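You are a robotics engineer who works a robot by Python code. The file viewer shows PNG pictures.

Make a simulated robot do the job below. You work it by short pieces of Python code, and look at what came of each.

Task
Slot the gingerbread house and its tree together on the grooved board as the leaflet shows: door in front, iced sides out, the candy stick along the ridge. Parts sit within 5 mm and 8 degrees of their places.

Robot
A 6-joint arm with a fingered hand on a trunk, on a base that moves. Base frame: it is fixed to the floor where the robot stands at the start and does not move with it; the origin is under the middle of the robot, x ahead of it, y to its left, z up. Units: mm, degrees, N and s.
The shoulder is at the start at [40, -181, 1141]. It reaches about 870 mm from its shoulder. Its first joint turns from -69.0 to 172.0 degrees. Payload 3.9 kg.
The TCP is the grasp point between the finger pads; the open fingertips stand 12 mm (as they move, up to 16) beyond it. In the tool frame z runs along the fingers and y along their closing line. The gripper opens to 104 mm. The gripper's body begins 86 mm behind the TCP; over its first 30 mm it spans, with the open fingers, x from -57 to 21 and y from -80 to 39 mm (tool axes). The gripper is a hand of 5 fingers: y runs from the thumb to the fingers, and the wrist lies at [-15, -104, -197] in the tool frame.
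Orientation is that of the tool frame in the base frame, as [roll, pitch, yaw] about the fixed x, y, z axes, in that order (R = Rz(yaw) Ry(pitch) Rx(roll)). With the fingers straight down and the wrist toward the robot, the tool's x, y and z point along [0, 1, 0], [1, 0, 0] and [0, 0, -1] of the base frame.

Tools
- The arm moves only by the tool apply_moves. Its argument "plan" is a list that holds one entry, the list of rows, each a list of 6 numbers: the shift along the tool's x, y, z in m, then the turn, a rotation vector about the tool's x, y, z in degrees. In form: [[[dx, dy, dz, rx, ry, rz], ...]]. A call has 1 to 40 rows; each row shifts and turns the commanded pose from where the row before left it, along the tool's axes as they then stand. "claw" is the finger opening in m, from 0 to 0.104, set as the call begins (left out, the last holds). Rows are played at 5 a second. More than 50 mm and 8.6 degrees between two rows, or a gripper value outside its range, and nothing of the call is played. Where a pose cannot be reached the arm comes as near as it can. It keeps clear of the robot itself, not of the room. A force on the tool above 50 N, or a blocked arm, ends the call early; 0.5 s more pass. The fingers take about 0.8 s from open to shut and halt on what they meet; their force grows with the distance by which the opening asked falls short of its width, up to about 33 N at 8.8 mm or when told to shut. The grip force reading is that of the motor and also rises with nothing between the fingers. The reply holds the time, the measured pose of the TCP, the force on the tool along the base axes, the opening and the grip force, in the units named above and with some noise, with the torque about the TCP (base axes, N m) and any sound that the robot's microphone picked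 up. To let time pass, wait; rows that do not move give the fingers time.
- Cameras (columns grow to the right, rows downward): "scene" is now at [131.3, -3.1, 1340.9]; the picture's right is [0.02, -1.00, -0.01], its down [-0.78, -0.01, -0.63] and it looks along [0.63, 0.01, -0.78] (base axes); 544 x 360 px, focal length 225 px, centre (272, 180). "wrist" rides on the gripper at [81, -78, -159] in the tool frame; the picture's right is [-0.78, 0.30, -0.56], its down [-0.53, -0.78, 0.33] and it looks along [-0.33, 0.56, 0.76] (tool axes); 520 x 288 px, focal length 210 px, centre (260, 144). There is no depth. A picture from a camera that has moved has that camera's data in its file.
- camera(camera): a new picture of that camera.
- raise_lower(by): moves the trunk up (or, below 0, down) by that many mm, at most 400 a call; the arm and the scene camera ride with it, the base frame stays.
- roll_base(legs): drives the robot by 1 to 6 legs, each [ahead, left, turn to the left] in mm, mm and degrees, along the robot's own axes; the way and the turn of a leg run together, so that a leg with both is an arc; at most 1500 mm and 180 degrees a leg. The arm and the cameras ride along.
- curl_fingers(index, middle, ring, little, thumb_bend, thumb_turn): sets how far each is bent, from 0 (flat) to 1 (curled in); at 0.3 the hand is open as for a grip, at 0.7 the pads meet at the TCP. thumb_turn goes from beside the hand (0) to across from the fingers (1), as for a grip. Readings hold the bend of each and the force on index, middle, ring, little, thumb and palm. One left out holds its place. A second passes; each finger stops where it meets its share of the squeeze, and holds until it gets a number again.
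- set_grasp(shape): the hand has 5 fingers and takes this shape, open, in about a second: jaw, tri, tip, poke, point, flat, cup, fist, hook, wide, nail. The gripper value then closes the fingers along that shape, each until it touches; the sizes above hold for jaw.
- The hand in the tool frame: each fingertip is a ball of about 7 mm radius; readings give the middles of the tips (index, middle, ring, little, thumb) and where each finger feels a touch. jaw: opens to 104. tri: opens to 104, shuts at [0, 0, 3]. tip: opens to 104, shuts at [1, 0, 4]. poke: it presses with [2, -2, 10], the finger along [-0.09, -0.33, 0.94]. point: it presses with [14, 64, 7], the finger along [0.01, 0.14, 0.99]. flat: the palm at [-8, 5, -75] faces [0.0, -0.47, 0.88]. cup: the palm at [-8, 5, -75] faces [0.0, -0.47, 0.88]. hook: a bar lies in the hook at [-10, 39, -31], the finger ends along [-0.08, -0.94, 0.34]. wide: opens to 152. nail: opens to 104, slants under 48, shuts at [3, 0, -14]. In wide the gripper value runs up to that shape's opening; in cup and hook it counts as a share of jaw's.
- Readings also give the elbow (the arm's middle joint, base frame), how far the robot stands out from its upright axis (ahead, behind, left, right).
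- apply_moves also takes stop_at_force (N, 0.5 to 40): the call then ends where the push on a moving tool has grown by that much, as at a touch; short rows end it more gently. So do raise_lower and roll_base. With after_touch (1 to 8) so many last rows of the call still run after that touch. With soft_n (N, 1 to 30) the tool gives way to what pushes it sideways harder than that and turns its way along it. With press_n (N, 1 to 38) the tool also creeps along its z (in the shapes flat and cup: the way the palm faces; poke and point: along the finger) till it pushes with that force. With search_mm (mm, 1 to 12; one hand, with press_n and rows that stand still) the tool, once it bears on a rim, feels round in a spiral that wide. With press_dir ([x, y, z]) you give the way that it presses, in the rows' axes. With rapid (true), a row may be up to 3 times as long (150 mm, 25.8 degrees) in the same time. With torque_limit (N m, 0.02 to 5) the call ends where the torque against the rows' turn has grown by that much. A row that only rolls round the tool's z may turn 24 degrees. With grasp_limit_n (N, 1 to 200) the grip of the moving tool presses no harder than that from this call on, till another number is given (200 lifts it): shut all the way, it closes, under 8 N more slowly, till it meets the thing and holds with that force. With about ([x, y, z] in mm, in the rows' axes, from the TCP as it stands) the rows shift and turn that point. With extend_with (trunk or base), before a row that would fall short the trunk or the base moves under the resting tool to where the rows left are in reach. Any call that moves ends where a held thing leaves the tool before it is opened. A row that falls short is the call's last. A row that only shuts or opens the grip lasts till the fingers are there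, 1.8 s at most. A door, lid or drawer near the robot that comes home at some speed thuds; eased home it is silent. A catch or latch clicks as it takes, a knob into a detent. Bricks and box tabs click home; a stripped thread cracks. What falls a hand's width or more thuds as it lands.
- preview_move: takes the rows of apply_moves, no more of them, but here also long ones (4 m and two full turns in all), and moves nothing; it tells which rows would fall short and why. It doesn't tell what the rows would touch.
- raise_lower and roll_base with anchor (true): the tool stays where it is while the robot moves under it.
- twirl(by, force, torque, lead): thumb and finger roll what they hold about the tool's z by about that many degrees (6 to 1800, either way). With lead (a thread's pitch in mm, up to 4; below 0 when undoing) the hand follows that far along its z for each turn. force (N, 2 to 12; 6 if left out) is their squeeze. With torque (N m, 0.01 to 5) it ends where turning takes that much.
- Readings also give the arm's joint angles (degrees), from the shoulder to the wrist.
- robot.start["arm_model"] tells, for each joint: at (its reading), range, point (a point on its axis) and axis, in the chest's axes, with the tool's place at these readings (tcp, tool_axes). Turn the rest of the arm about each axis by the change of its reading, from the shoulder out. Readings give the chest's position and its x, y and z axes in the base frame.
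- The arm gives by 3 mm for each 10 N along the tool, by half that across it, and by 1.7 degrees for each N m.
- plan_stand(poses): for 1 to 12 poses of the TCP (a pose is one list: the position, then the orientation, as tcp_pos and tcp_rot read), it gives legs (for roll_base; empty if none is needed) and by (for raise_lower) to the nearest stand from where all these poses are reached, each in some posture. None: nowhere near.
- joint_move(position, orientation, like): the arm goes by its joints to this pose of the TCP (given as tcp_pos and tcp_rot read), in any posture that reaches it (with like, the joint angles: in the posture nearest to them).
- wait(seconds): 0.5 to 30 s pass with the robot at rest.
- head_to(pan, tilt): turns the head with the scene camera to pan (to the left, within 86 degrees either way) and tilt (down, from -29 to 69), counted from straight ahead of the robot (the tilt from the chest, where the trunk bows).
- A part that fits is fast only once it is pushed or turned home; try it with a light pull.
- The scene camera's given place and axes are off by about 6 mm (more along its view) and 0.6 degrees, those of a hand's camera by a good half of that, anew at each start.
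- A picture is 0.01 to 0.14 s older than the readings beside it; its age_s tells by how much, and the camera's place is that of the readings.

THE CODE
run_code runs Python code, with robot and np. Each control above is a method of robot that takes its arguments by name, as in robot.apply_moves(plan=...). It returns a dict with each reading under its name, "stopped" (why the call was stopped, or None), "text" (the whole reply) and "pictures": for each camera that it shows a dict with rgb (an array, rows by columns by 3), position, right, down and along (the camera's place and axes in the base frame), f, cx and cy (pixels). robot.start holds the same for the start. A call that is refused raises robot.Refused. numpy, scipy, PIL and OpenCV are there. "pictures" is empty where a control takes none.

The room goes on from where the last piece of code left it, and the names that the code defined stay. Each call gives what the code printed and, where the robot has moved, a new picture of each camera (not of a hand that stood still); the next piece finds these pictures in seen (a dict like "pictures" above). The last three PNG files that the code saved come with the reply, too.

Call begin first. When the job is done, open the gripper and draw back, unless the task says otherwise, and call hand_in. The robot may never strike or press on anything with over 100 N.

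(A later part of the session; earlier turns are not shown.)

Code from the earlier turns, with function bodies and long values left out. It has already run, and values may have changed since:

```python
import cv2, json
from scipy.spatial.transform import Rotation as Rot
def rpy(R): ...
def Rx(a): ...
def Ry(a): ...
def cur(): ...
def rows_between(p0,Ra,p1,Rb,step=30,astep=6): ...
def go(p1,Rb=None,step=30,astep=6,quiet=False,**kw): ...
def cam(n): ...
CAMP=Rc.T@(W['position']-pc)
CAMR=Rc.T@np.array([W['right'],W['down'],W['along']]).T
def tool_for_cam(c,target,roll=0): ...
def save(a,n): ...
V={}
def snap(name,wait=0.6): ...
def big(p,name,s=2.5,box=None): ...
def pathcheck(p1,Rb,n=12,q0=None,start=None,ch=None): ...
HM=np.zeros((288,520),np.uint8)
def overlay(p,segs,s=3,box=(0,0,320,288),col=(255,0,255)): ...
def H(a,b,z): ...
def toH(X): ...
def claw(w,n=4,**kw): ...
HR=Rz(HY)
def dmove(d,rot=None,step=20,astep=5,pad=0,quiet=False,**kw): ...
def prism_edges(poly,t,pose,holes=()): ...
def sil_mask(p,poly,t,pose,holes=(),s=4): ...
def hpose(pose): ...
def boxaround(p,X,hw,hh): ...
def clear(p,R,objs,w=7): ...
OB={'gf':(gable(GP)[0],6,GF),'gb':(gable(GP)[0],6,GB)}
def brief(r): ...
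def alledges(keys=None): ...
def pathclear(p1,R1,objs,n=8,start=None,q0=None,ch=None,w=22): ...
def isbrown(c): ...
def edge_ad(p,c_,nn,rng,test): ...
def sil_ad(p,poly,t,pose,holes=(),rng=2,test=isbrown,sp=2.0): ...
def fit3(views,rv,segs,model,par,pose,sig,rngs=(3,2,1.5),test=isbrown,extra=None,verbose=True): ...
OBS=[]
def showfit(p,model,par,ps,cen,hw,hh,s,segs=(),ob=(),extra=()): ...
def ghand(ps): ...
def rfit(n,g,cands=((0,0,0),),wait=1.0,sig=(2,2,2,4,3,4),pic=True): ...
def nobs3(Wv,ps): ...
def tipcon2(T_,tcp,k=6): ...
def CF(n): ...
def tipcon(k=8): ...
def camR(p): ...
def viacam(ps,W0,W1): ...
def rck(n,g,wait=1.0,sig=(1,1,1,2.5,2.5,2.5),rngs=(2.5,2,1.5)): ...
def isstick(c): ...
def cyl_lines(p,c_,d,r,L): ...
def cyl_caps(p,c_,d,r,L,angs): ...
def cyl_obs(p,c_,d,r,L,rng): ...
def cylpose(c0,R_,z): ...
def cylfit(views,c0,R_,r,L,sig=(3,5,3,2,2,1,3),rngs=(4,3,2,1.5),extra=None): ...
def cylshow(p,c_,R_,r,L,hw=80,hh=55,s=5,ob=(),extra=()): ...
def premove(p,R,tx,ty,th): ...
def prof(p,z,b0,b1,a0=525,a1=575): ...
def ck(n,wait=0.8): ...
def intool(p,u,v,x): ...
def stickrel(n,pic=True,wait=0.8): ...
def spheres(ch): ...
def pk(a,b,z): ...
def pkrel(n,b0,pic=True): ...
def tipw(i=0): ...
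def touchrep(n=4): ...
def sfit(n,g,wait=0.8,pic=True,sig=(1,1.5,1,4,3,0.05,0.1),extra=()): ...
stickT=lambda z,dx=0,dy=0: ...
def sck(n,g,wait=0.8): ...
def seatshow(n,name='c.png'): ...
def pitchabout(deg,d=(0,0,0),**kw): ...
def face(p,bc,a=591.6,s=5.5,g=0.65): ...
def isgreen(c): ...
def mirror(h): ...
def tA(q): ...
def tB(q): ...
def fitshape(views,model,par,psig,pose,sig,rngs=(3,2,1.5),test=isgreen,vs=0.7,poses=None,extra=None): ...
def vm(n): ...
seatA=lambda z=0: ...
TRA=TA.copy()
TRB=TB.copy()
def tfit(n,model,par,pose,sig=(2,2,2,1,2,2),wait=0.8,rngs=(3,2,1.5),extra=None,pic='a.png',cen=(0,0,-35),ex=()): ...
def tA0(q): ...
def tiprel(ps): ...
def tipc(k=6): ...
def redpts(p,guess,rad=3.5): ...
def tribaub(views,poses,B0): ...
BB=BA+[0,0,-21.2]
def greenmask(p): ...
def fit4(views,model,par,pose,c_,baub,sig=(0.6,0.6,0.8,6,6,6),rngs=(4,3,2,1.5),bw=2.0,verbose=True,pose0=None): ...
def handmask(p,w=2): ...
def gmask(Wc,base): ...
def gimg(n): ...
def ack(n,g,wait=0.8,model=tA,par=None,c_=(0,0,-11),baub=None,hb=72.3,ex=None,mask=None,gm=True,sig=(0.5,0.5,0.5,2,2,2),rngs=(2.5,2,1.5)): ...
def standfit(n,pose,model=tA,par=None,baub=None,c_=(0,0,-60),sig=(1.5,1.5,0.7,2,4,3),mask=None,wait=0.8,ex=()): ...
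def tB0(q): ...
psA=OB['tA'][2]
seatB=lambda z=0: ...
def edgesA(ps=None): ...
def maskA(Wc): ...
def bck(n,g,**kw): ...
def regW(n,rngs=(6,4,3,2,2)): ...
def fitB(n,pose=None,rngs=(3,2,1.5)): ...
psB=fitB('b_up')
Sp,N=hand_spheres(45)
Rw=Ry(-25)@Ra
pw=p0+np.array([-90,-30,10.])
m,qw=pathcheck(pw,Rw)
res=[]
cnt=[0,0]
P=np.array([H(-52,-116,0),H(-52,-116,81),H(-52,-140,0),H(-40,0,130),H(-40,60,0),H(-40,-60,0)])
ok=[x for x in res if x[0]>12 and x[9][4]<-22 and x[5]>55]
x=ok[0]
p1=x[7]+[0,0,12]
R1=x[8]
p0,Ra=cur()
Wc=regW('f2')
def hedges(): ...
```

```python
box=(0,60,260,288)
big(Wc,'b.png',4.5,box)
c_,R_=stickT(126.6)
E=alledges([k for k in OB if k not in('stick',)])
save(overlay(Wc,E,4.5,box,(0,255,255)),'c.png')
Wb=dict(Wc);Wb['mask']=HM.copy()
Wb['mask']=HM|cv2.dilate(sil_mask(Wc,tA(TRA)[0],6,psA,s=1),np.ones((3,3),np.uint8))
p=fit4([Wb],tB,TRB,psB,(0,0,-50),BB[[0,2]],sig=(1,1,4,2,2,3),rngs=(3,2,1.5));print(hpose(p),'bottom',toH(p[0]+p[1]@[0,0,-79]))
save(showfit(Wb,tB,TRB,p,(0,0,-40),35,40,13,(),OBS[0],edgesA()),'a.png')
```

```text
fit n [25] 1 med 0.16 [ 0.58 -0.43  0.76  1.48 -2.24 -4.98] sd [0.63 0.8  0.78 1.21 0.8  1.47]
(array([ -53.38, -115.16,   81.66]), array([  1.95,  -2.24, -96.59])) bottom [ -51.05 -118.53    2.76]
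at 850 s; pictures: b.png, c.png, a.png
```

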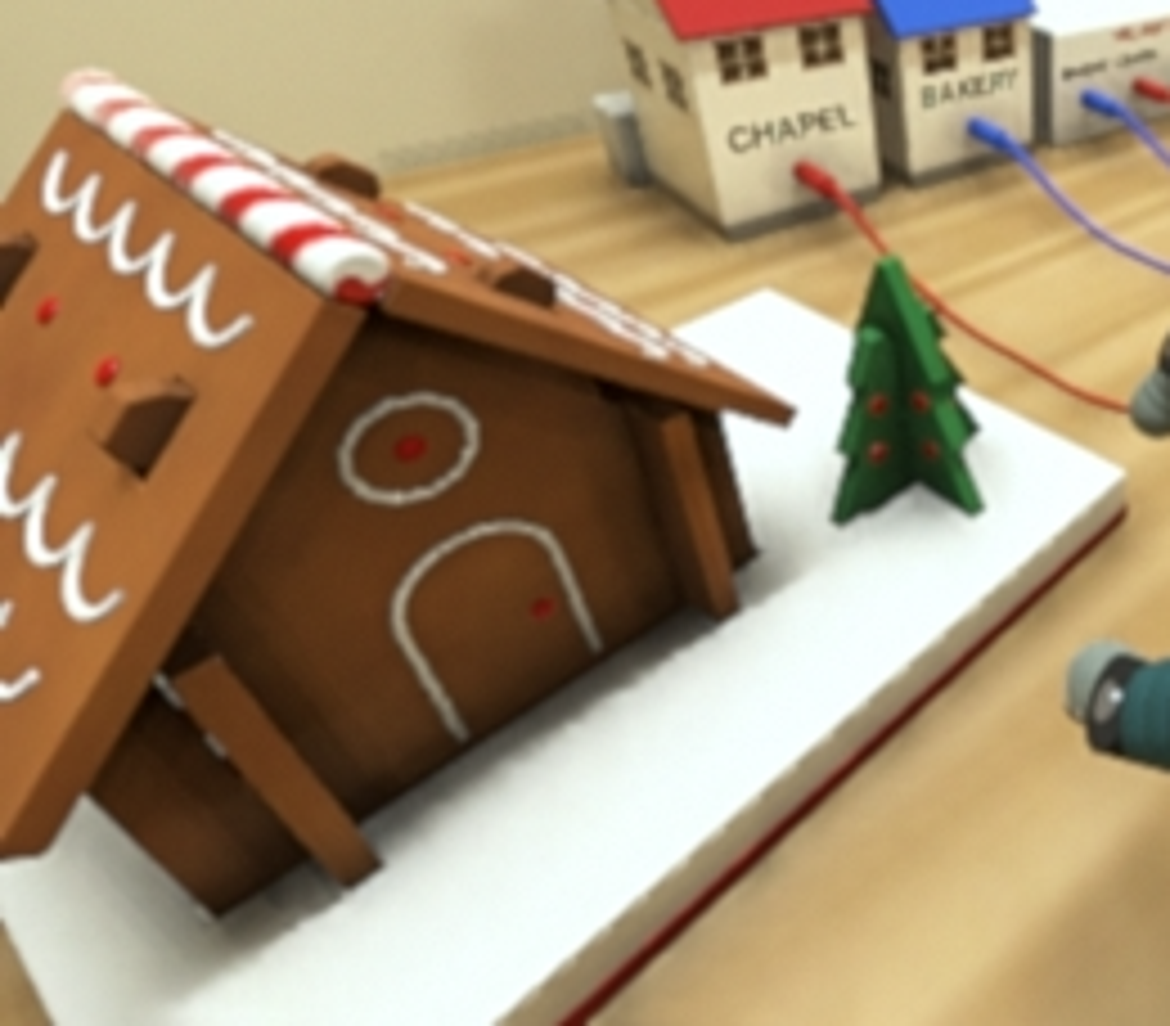

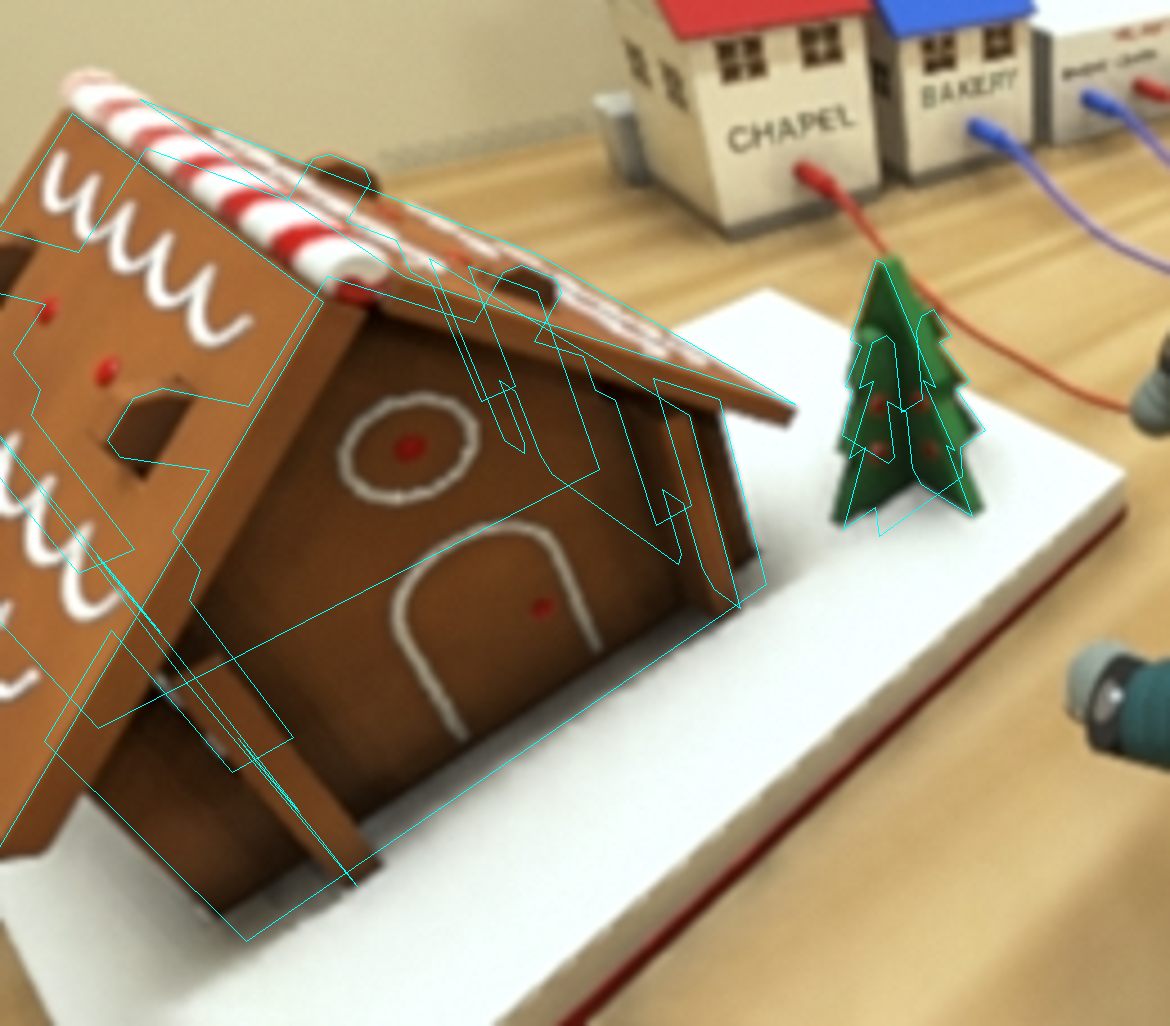

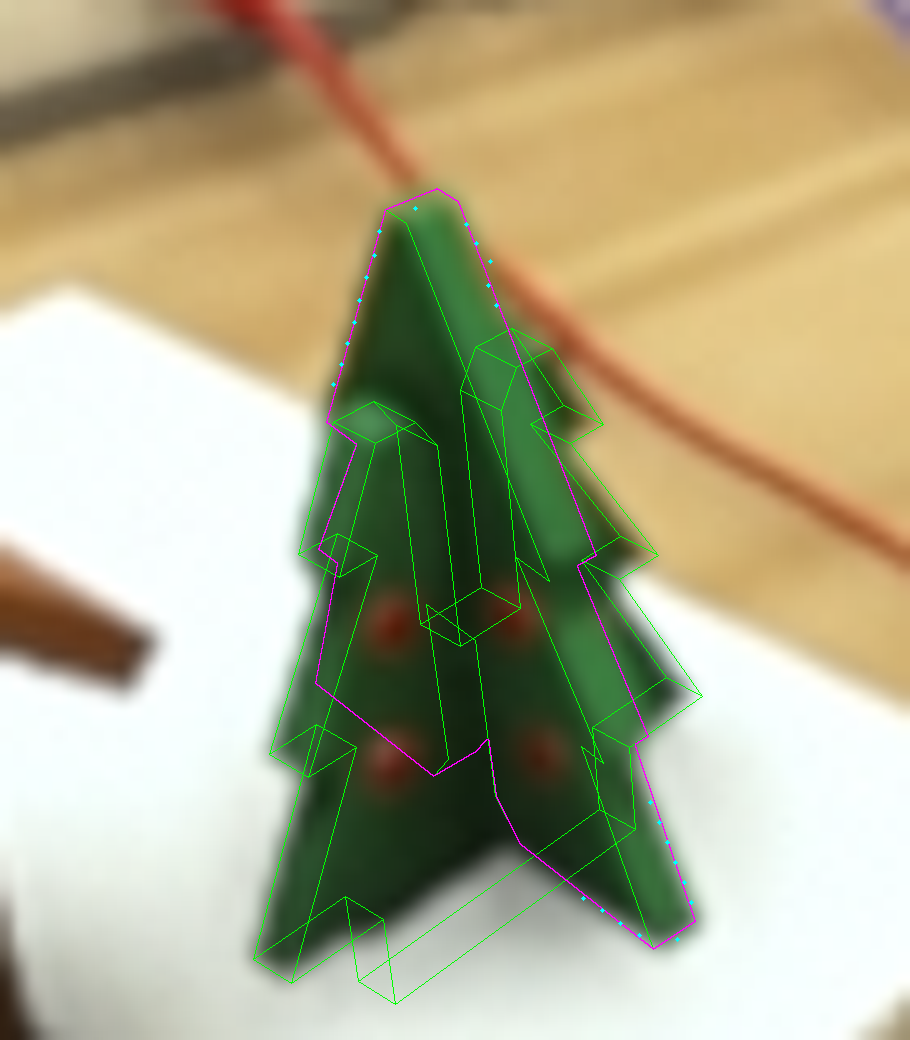

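```python
Vs=[]
for n in ['b_up','f1']:
    W_=regW(n);W_['mask']=maskA(W_);Vs.append(W_)
p=fit4(Vs+[Wb],tB,TRB,psB,(0,0,-50),BB[[0,2]],sig=(3,3,4,4,4,8),rngs=(3,2,1.5));print(hpose(p),'bottom',toH(p[0]+p[1]@[0,0,-79]));psB=p
ob=list(OBS)
a=showfit(Wb,tB,TRB,p,(0,0,-40),25,35,12,(),ob[2],());b=showfit(Vs[0],tB,TRB,p,(0,0,-45),35,35,12,(),ob[0],())
save(np.hstack([a,b]),'a.png')
# visible edges of roofs at nominal seats
E=[]
for k in ('rr','rl'):
    E+=[(e[0],e[1]) for e in prism_edges(OB[k][0],OB[k][1],OB[k][2],())]
save(overlay(Wc,E,4.5,box,(0,255,255)),'c.png')
c_,R_=stickT(126.6)
Wc['mask']=HM.copy()
o=cylfit([Wc],c_,R_,5,61.5,sig=(2,3,2,2,2,0.3,0.5));print(toH(o[0]),rpy(HR.T@o[1]),o[2:])
save(cylshow(Wc,c_,R_,5,61.5,60,45,9),'b.png')
```

```text
reg 57 0.06 [ 2.09 -0.69  1.27 -0.02  0.    0.  ]
reg 70 0.05 [ 1.83 -0.78  1.   -0.04 -0.01  0.01]
fit n [24, 18, 26] 1 med 0.13 [-0.12 -0.14 -0.4  -0.09  0.2  -0.87] sd [0.16 0.18 0.33 0.36 0.34 0.48]
(array([ -51.85, -116.68,   80.57]), array([  0.28,   0.11, -92.44])) bottom [ -51.45 -116.55    1.58]
n [(38, [1, 1, 1, 1])] med 0.27 [-0.27  0.84  0.41 -0.34  0.25 -0.79 -0.02] sd [0.75 2.91 1.5  1.5  0.71 0.17 0.5 ]
[  0.84   0.27 127.01] [ -0.34   0.   -89.75] (np.float64(4.2088572113900105), np.float64(61.47838358006594))
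at 850 s; pictures: a.png, c.png, b.png
```

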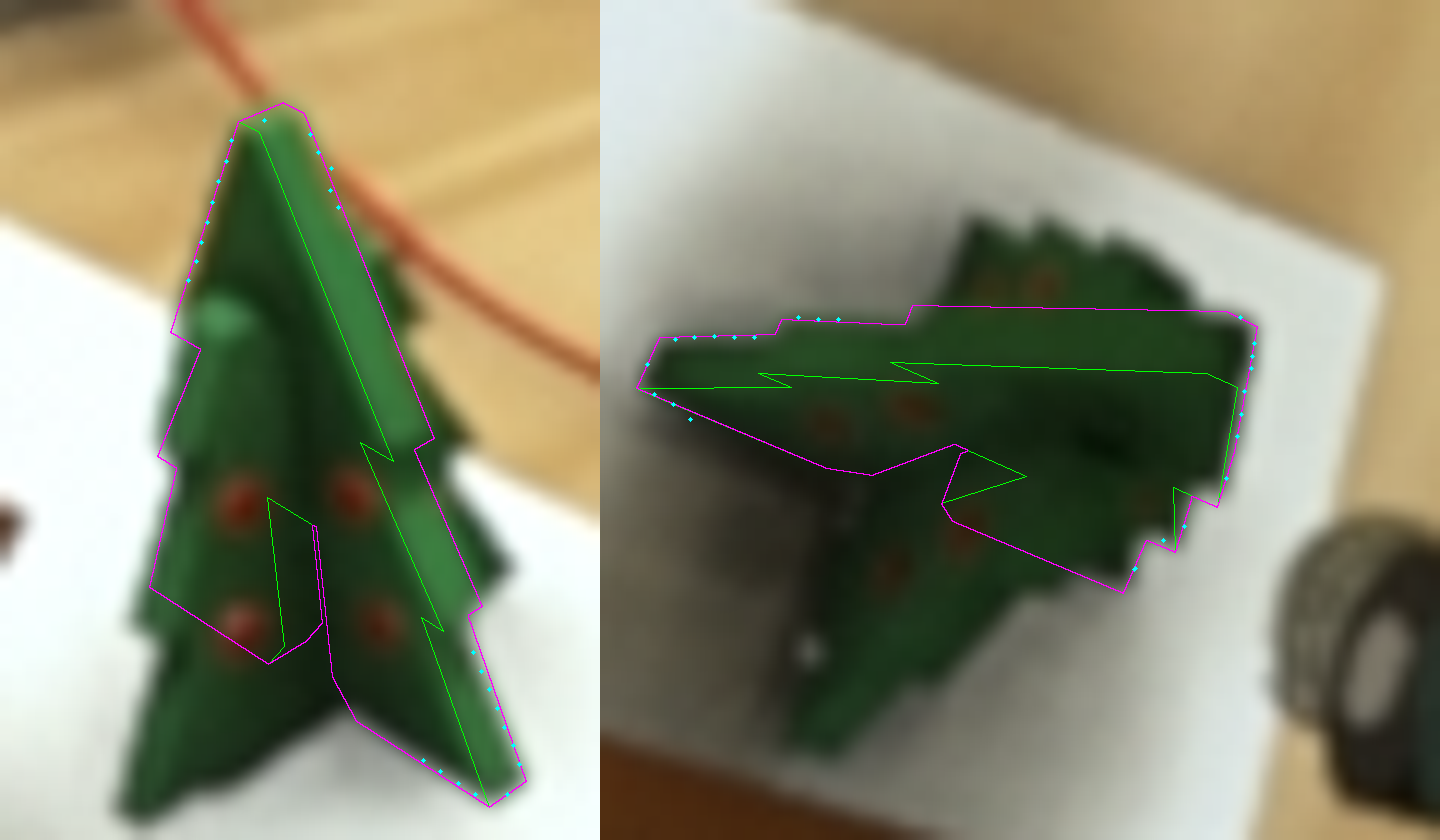

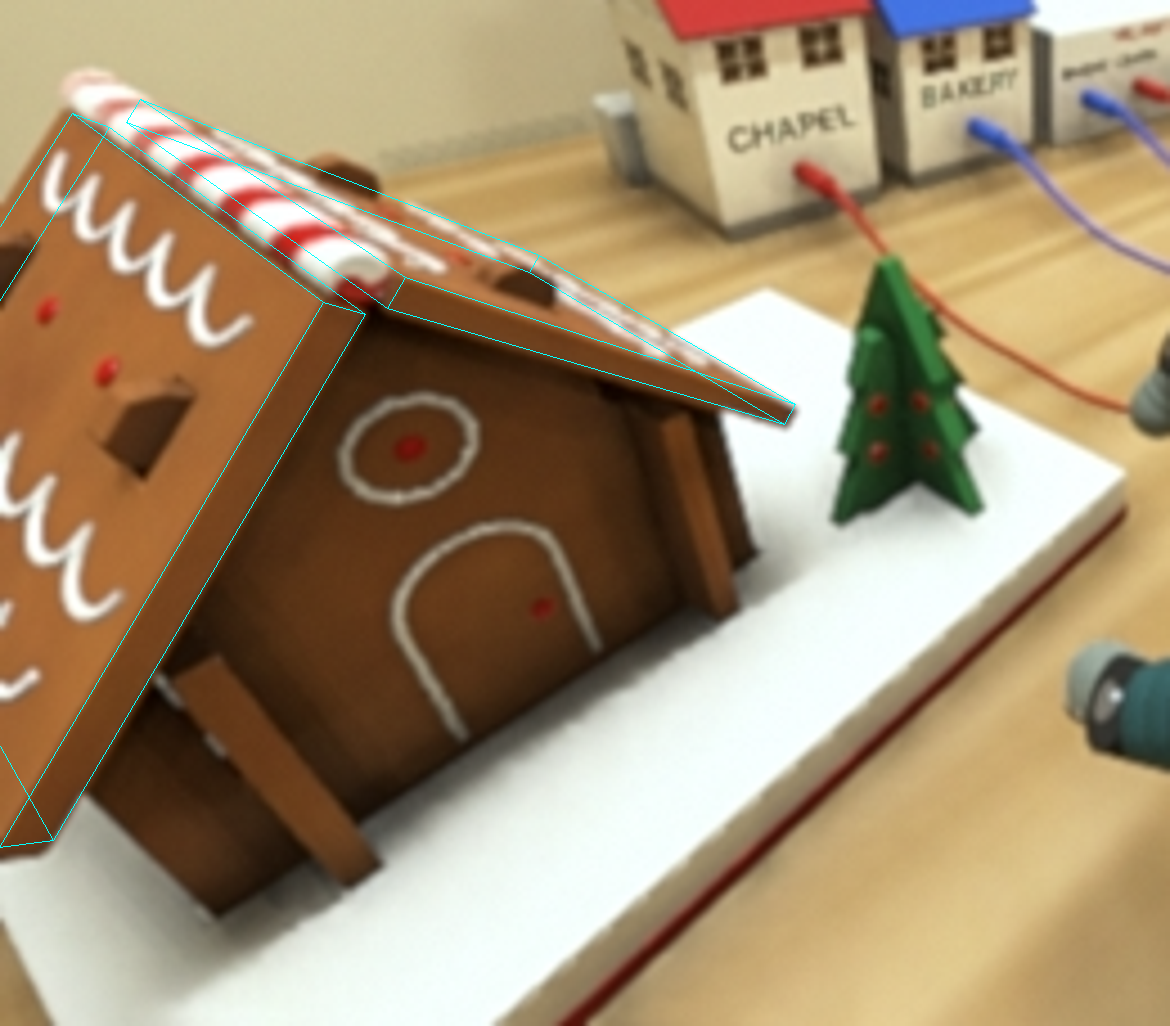

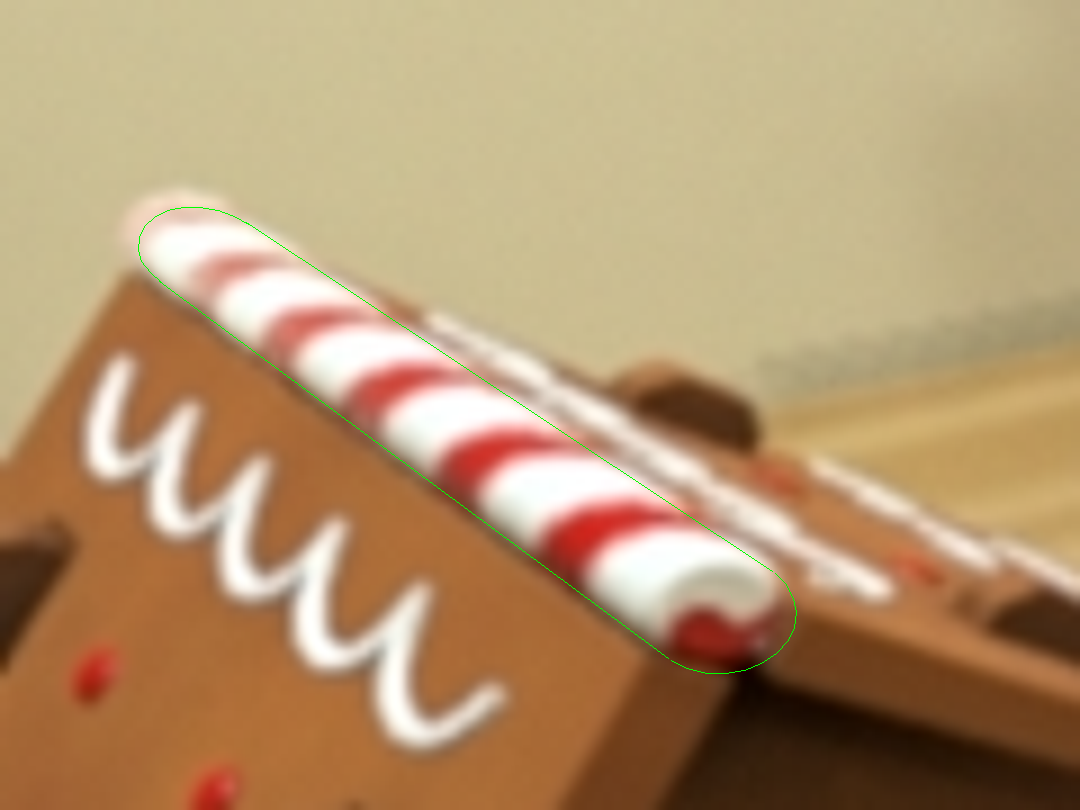

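```python
p0,Ra=cur()
for d in [(-60,-60,50),(-40,-90,60),(-70,-100,60),(-30,-120,70)]:
    print(d,pathcheck(p0+np.array(d),Ra))
d=np.array((-50,-110,60.));pathclear(p0+d,Ra,OB,w=45)
pv=robot.preview_move(plan=[rows_between(p0,Ra,p0+d,Ra,20,5)])['text'];print(pv[:200])
if pv.startswith('every row'):
    r=dmove(d,step=14,pad=1)
    brief(claw(104,5))
snap('f3',2.0)
Sx=cam('scene');V['f3s']=Sx
big(Sx,'a.png',2.5)
big(Sx,'b.png',8,(215,165,315,255))
print(robot.start.keys() if hasattr(robot.start,'keys') else None)
big(robot.start['pictures']['scene'],'c.png',2.5)
```

```text
(-60, -60, 50) (np.float64(29.0), array([-27.31,  43.38, 114.95, -30.08, -62.88, 125.71]))
(-40, -90, 60) (np.float64(32.1), array([-29.24,  53.77, 111.9 , -24.71, -61.55, 133.43]))
(-70, -100, 60) (-99, array([-48.9 ,  74.71, 115.61, -24.64, -67.88, 160.55]))
(-30, -120, 70) (np.float64(18.0), array([-40.71,  73.11, 109.7 , -20.16, -61.07, 153.96]))
arm (242, 'stick', 'drum', np.float64(0.0)) hand (87.4, 'tB', 'index', np.float64(0.0)) q [-43.  70. 112. -23. -63. 154.]
every row is in reach
fingertips at the last pose, as now bent (base frame): [[561.0, -357.0, 1027.0], [550.0, -367.0, 1017.0], [484.0, -347.0, 1040.0], [473.0, -352.0, 1038.0], [528.0, -311.0, 1002.0
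t 852.3 pos [538.9, -337.3, 1016.1] rot [155.6, -34.7, 41.5] F [-0.2, 0.3, 0.6] w 44.2 gf 0.1 ff [0.0, 0.1, 0.0, 0.0, 0.0, 0.1] stop None q [-44.4, 72.5, 0.0, 113.4, -23.4, -64.7, 156.2]
t 858.4 pos [538.8, -337.6, 1015.9] rot [155.6, -34.7, 41.5] F [0.8, 0.1, 1.1] w 98.1 gf 0.1 ff [0.1, 0.0, 0.0, 0.1, 0.1, 0.1] stop None q [-44.4, 72.4, 0.0, 113.4, -23.4, -64.7, 156.1]
dict_keys(['stopped', 'text', 'clock', 'tcp_pos', 'tcp_rot', 'contact_force', 'moment', 'gripper_width', 'grip_force', 'shape', 'bend', 'finger forces', 'fingertips', 'joint angles', 'elbow', 'trunk travel left (down, up)', 'robot x, y, heading', 'stands out', 'chest position', 'chest axes', 'head pan, tilt', 'pictures', 'arm_model'])
at 860 s; pictures: scene, wrist, a.png, b.png, c.png
```

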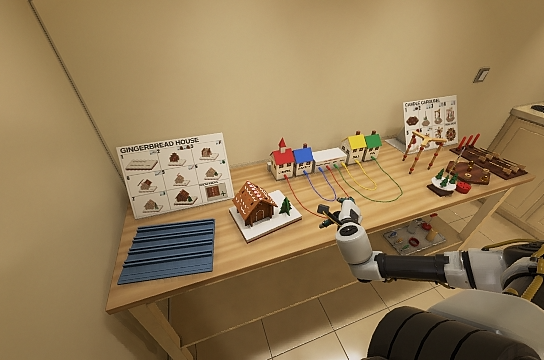

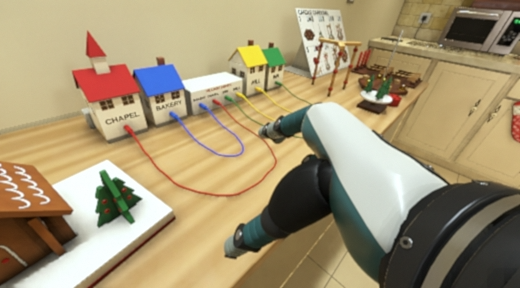

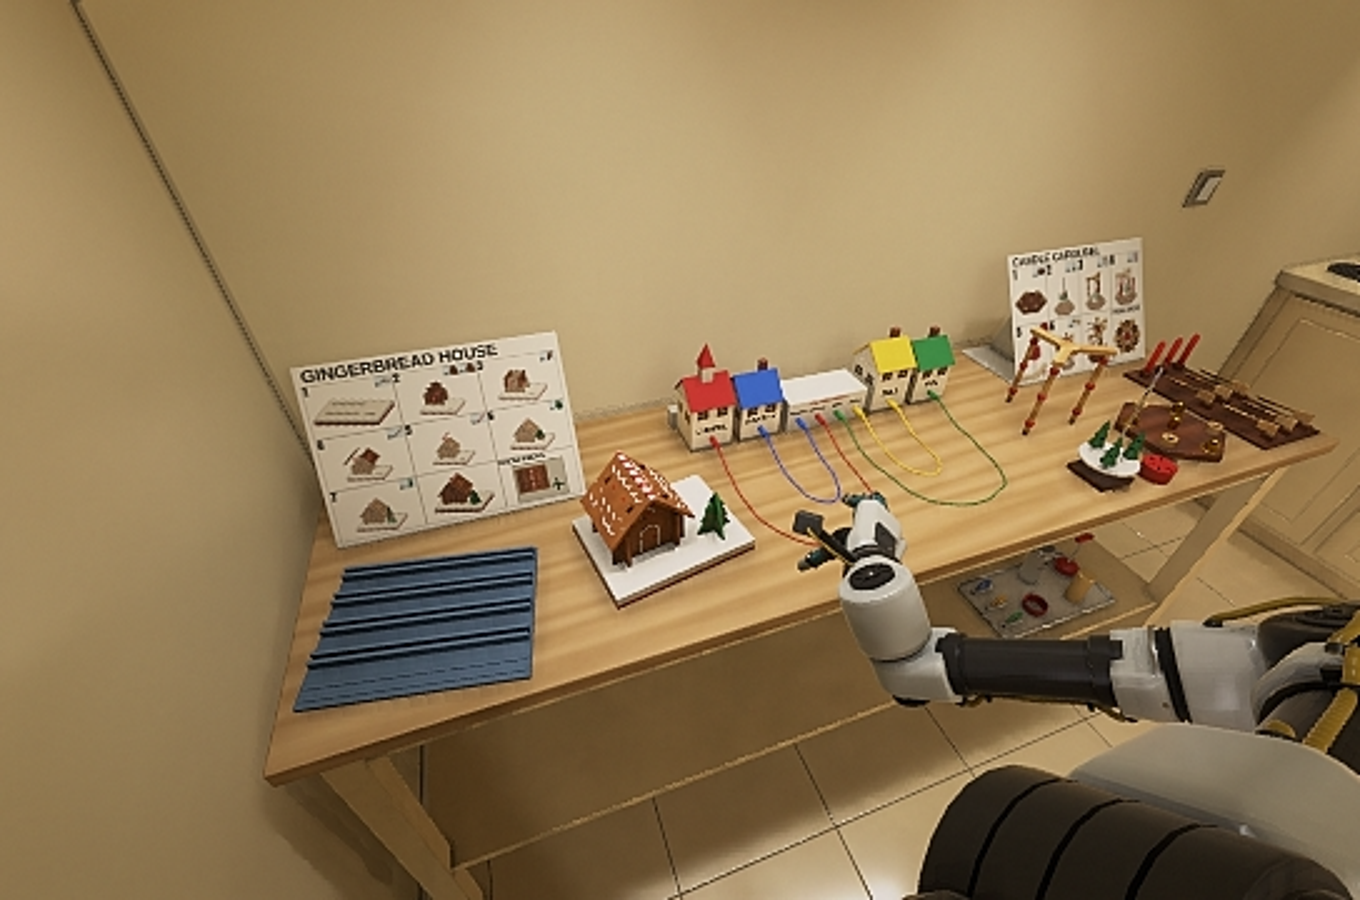

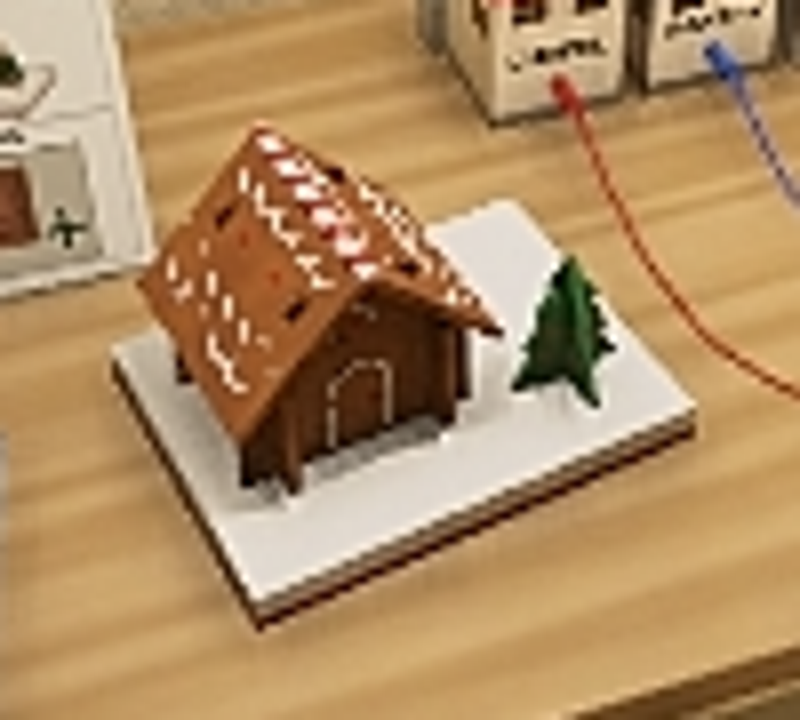

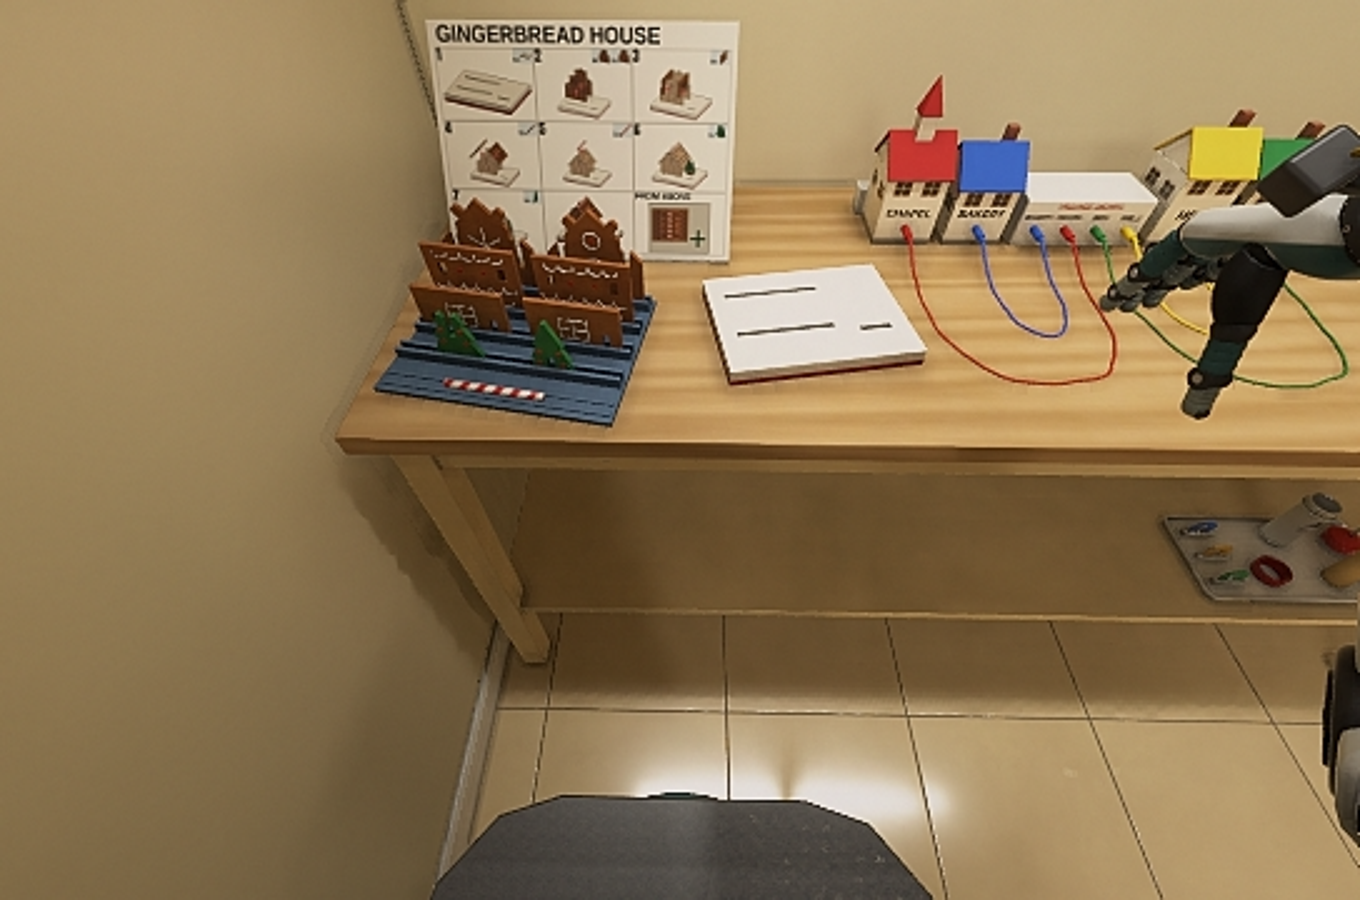

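Request:
hand_in()

```text
Handed in.
```

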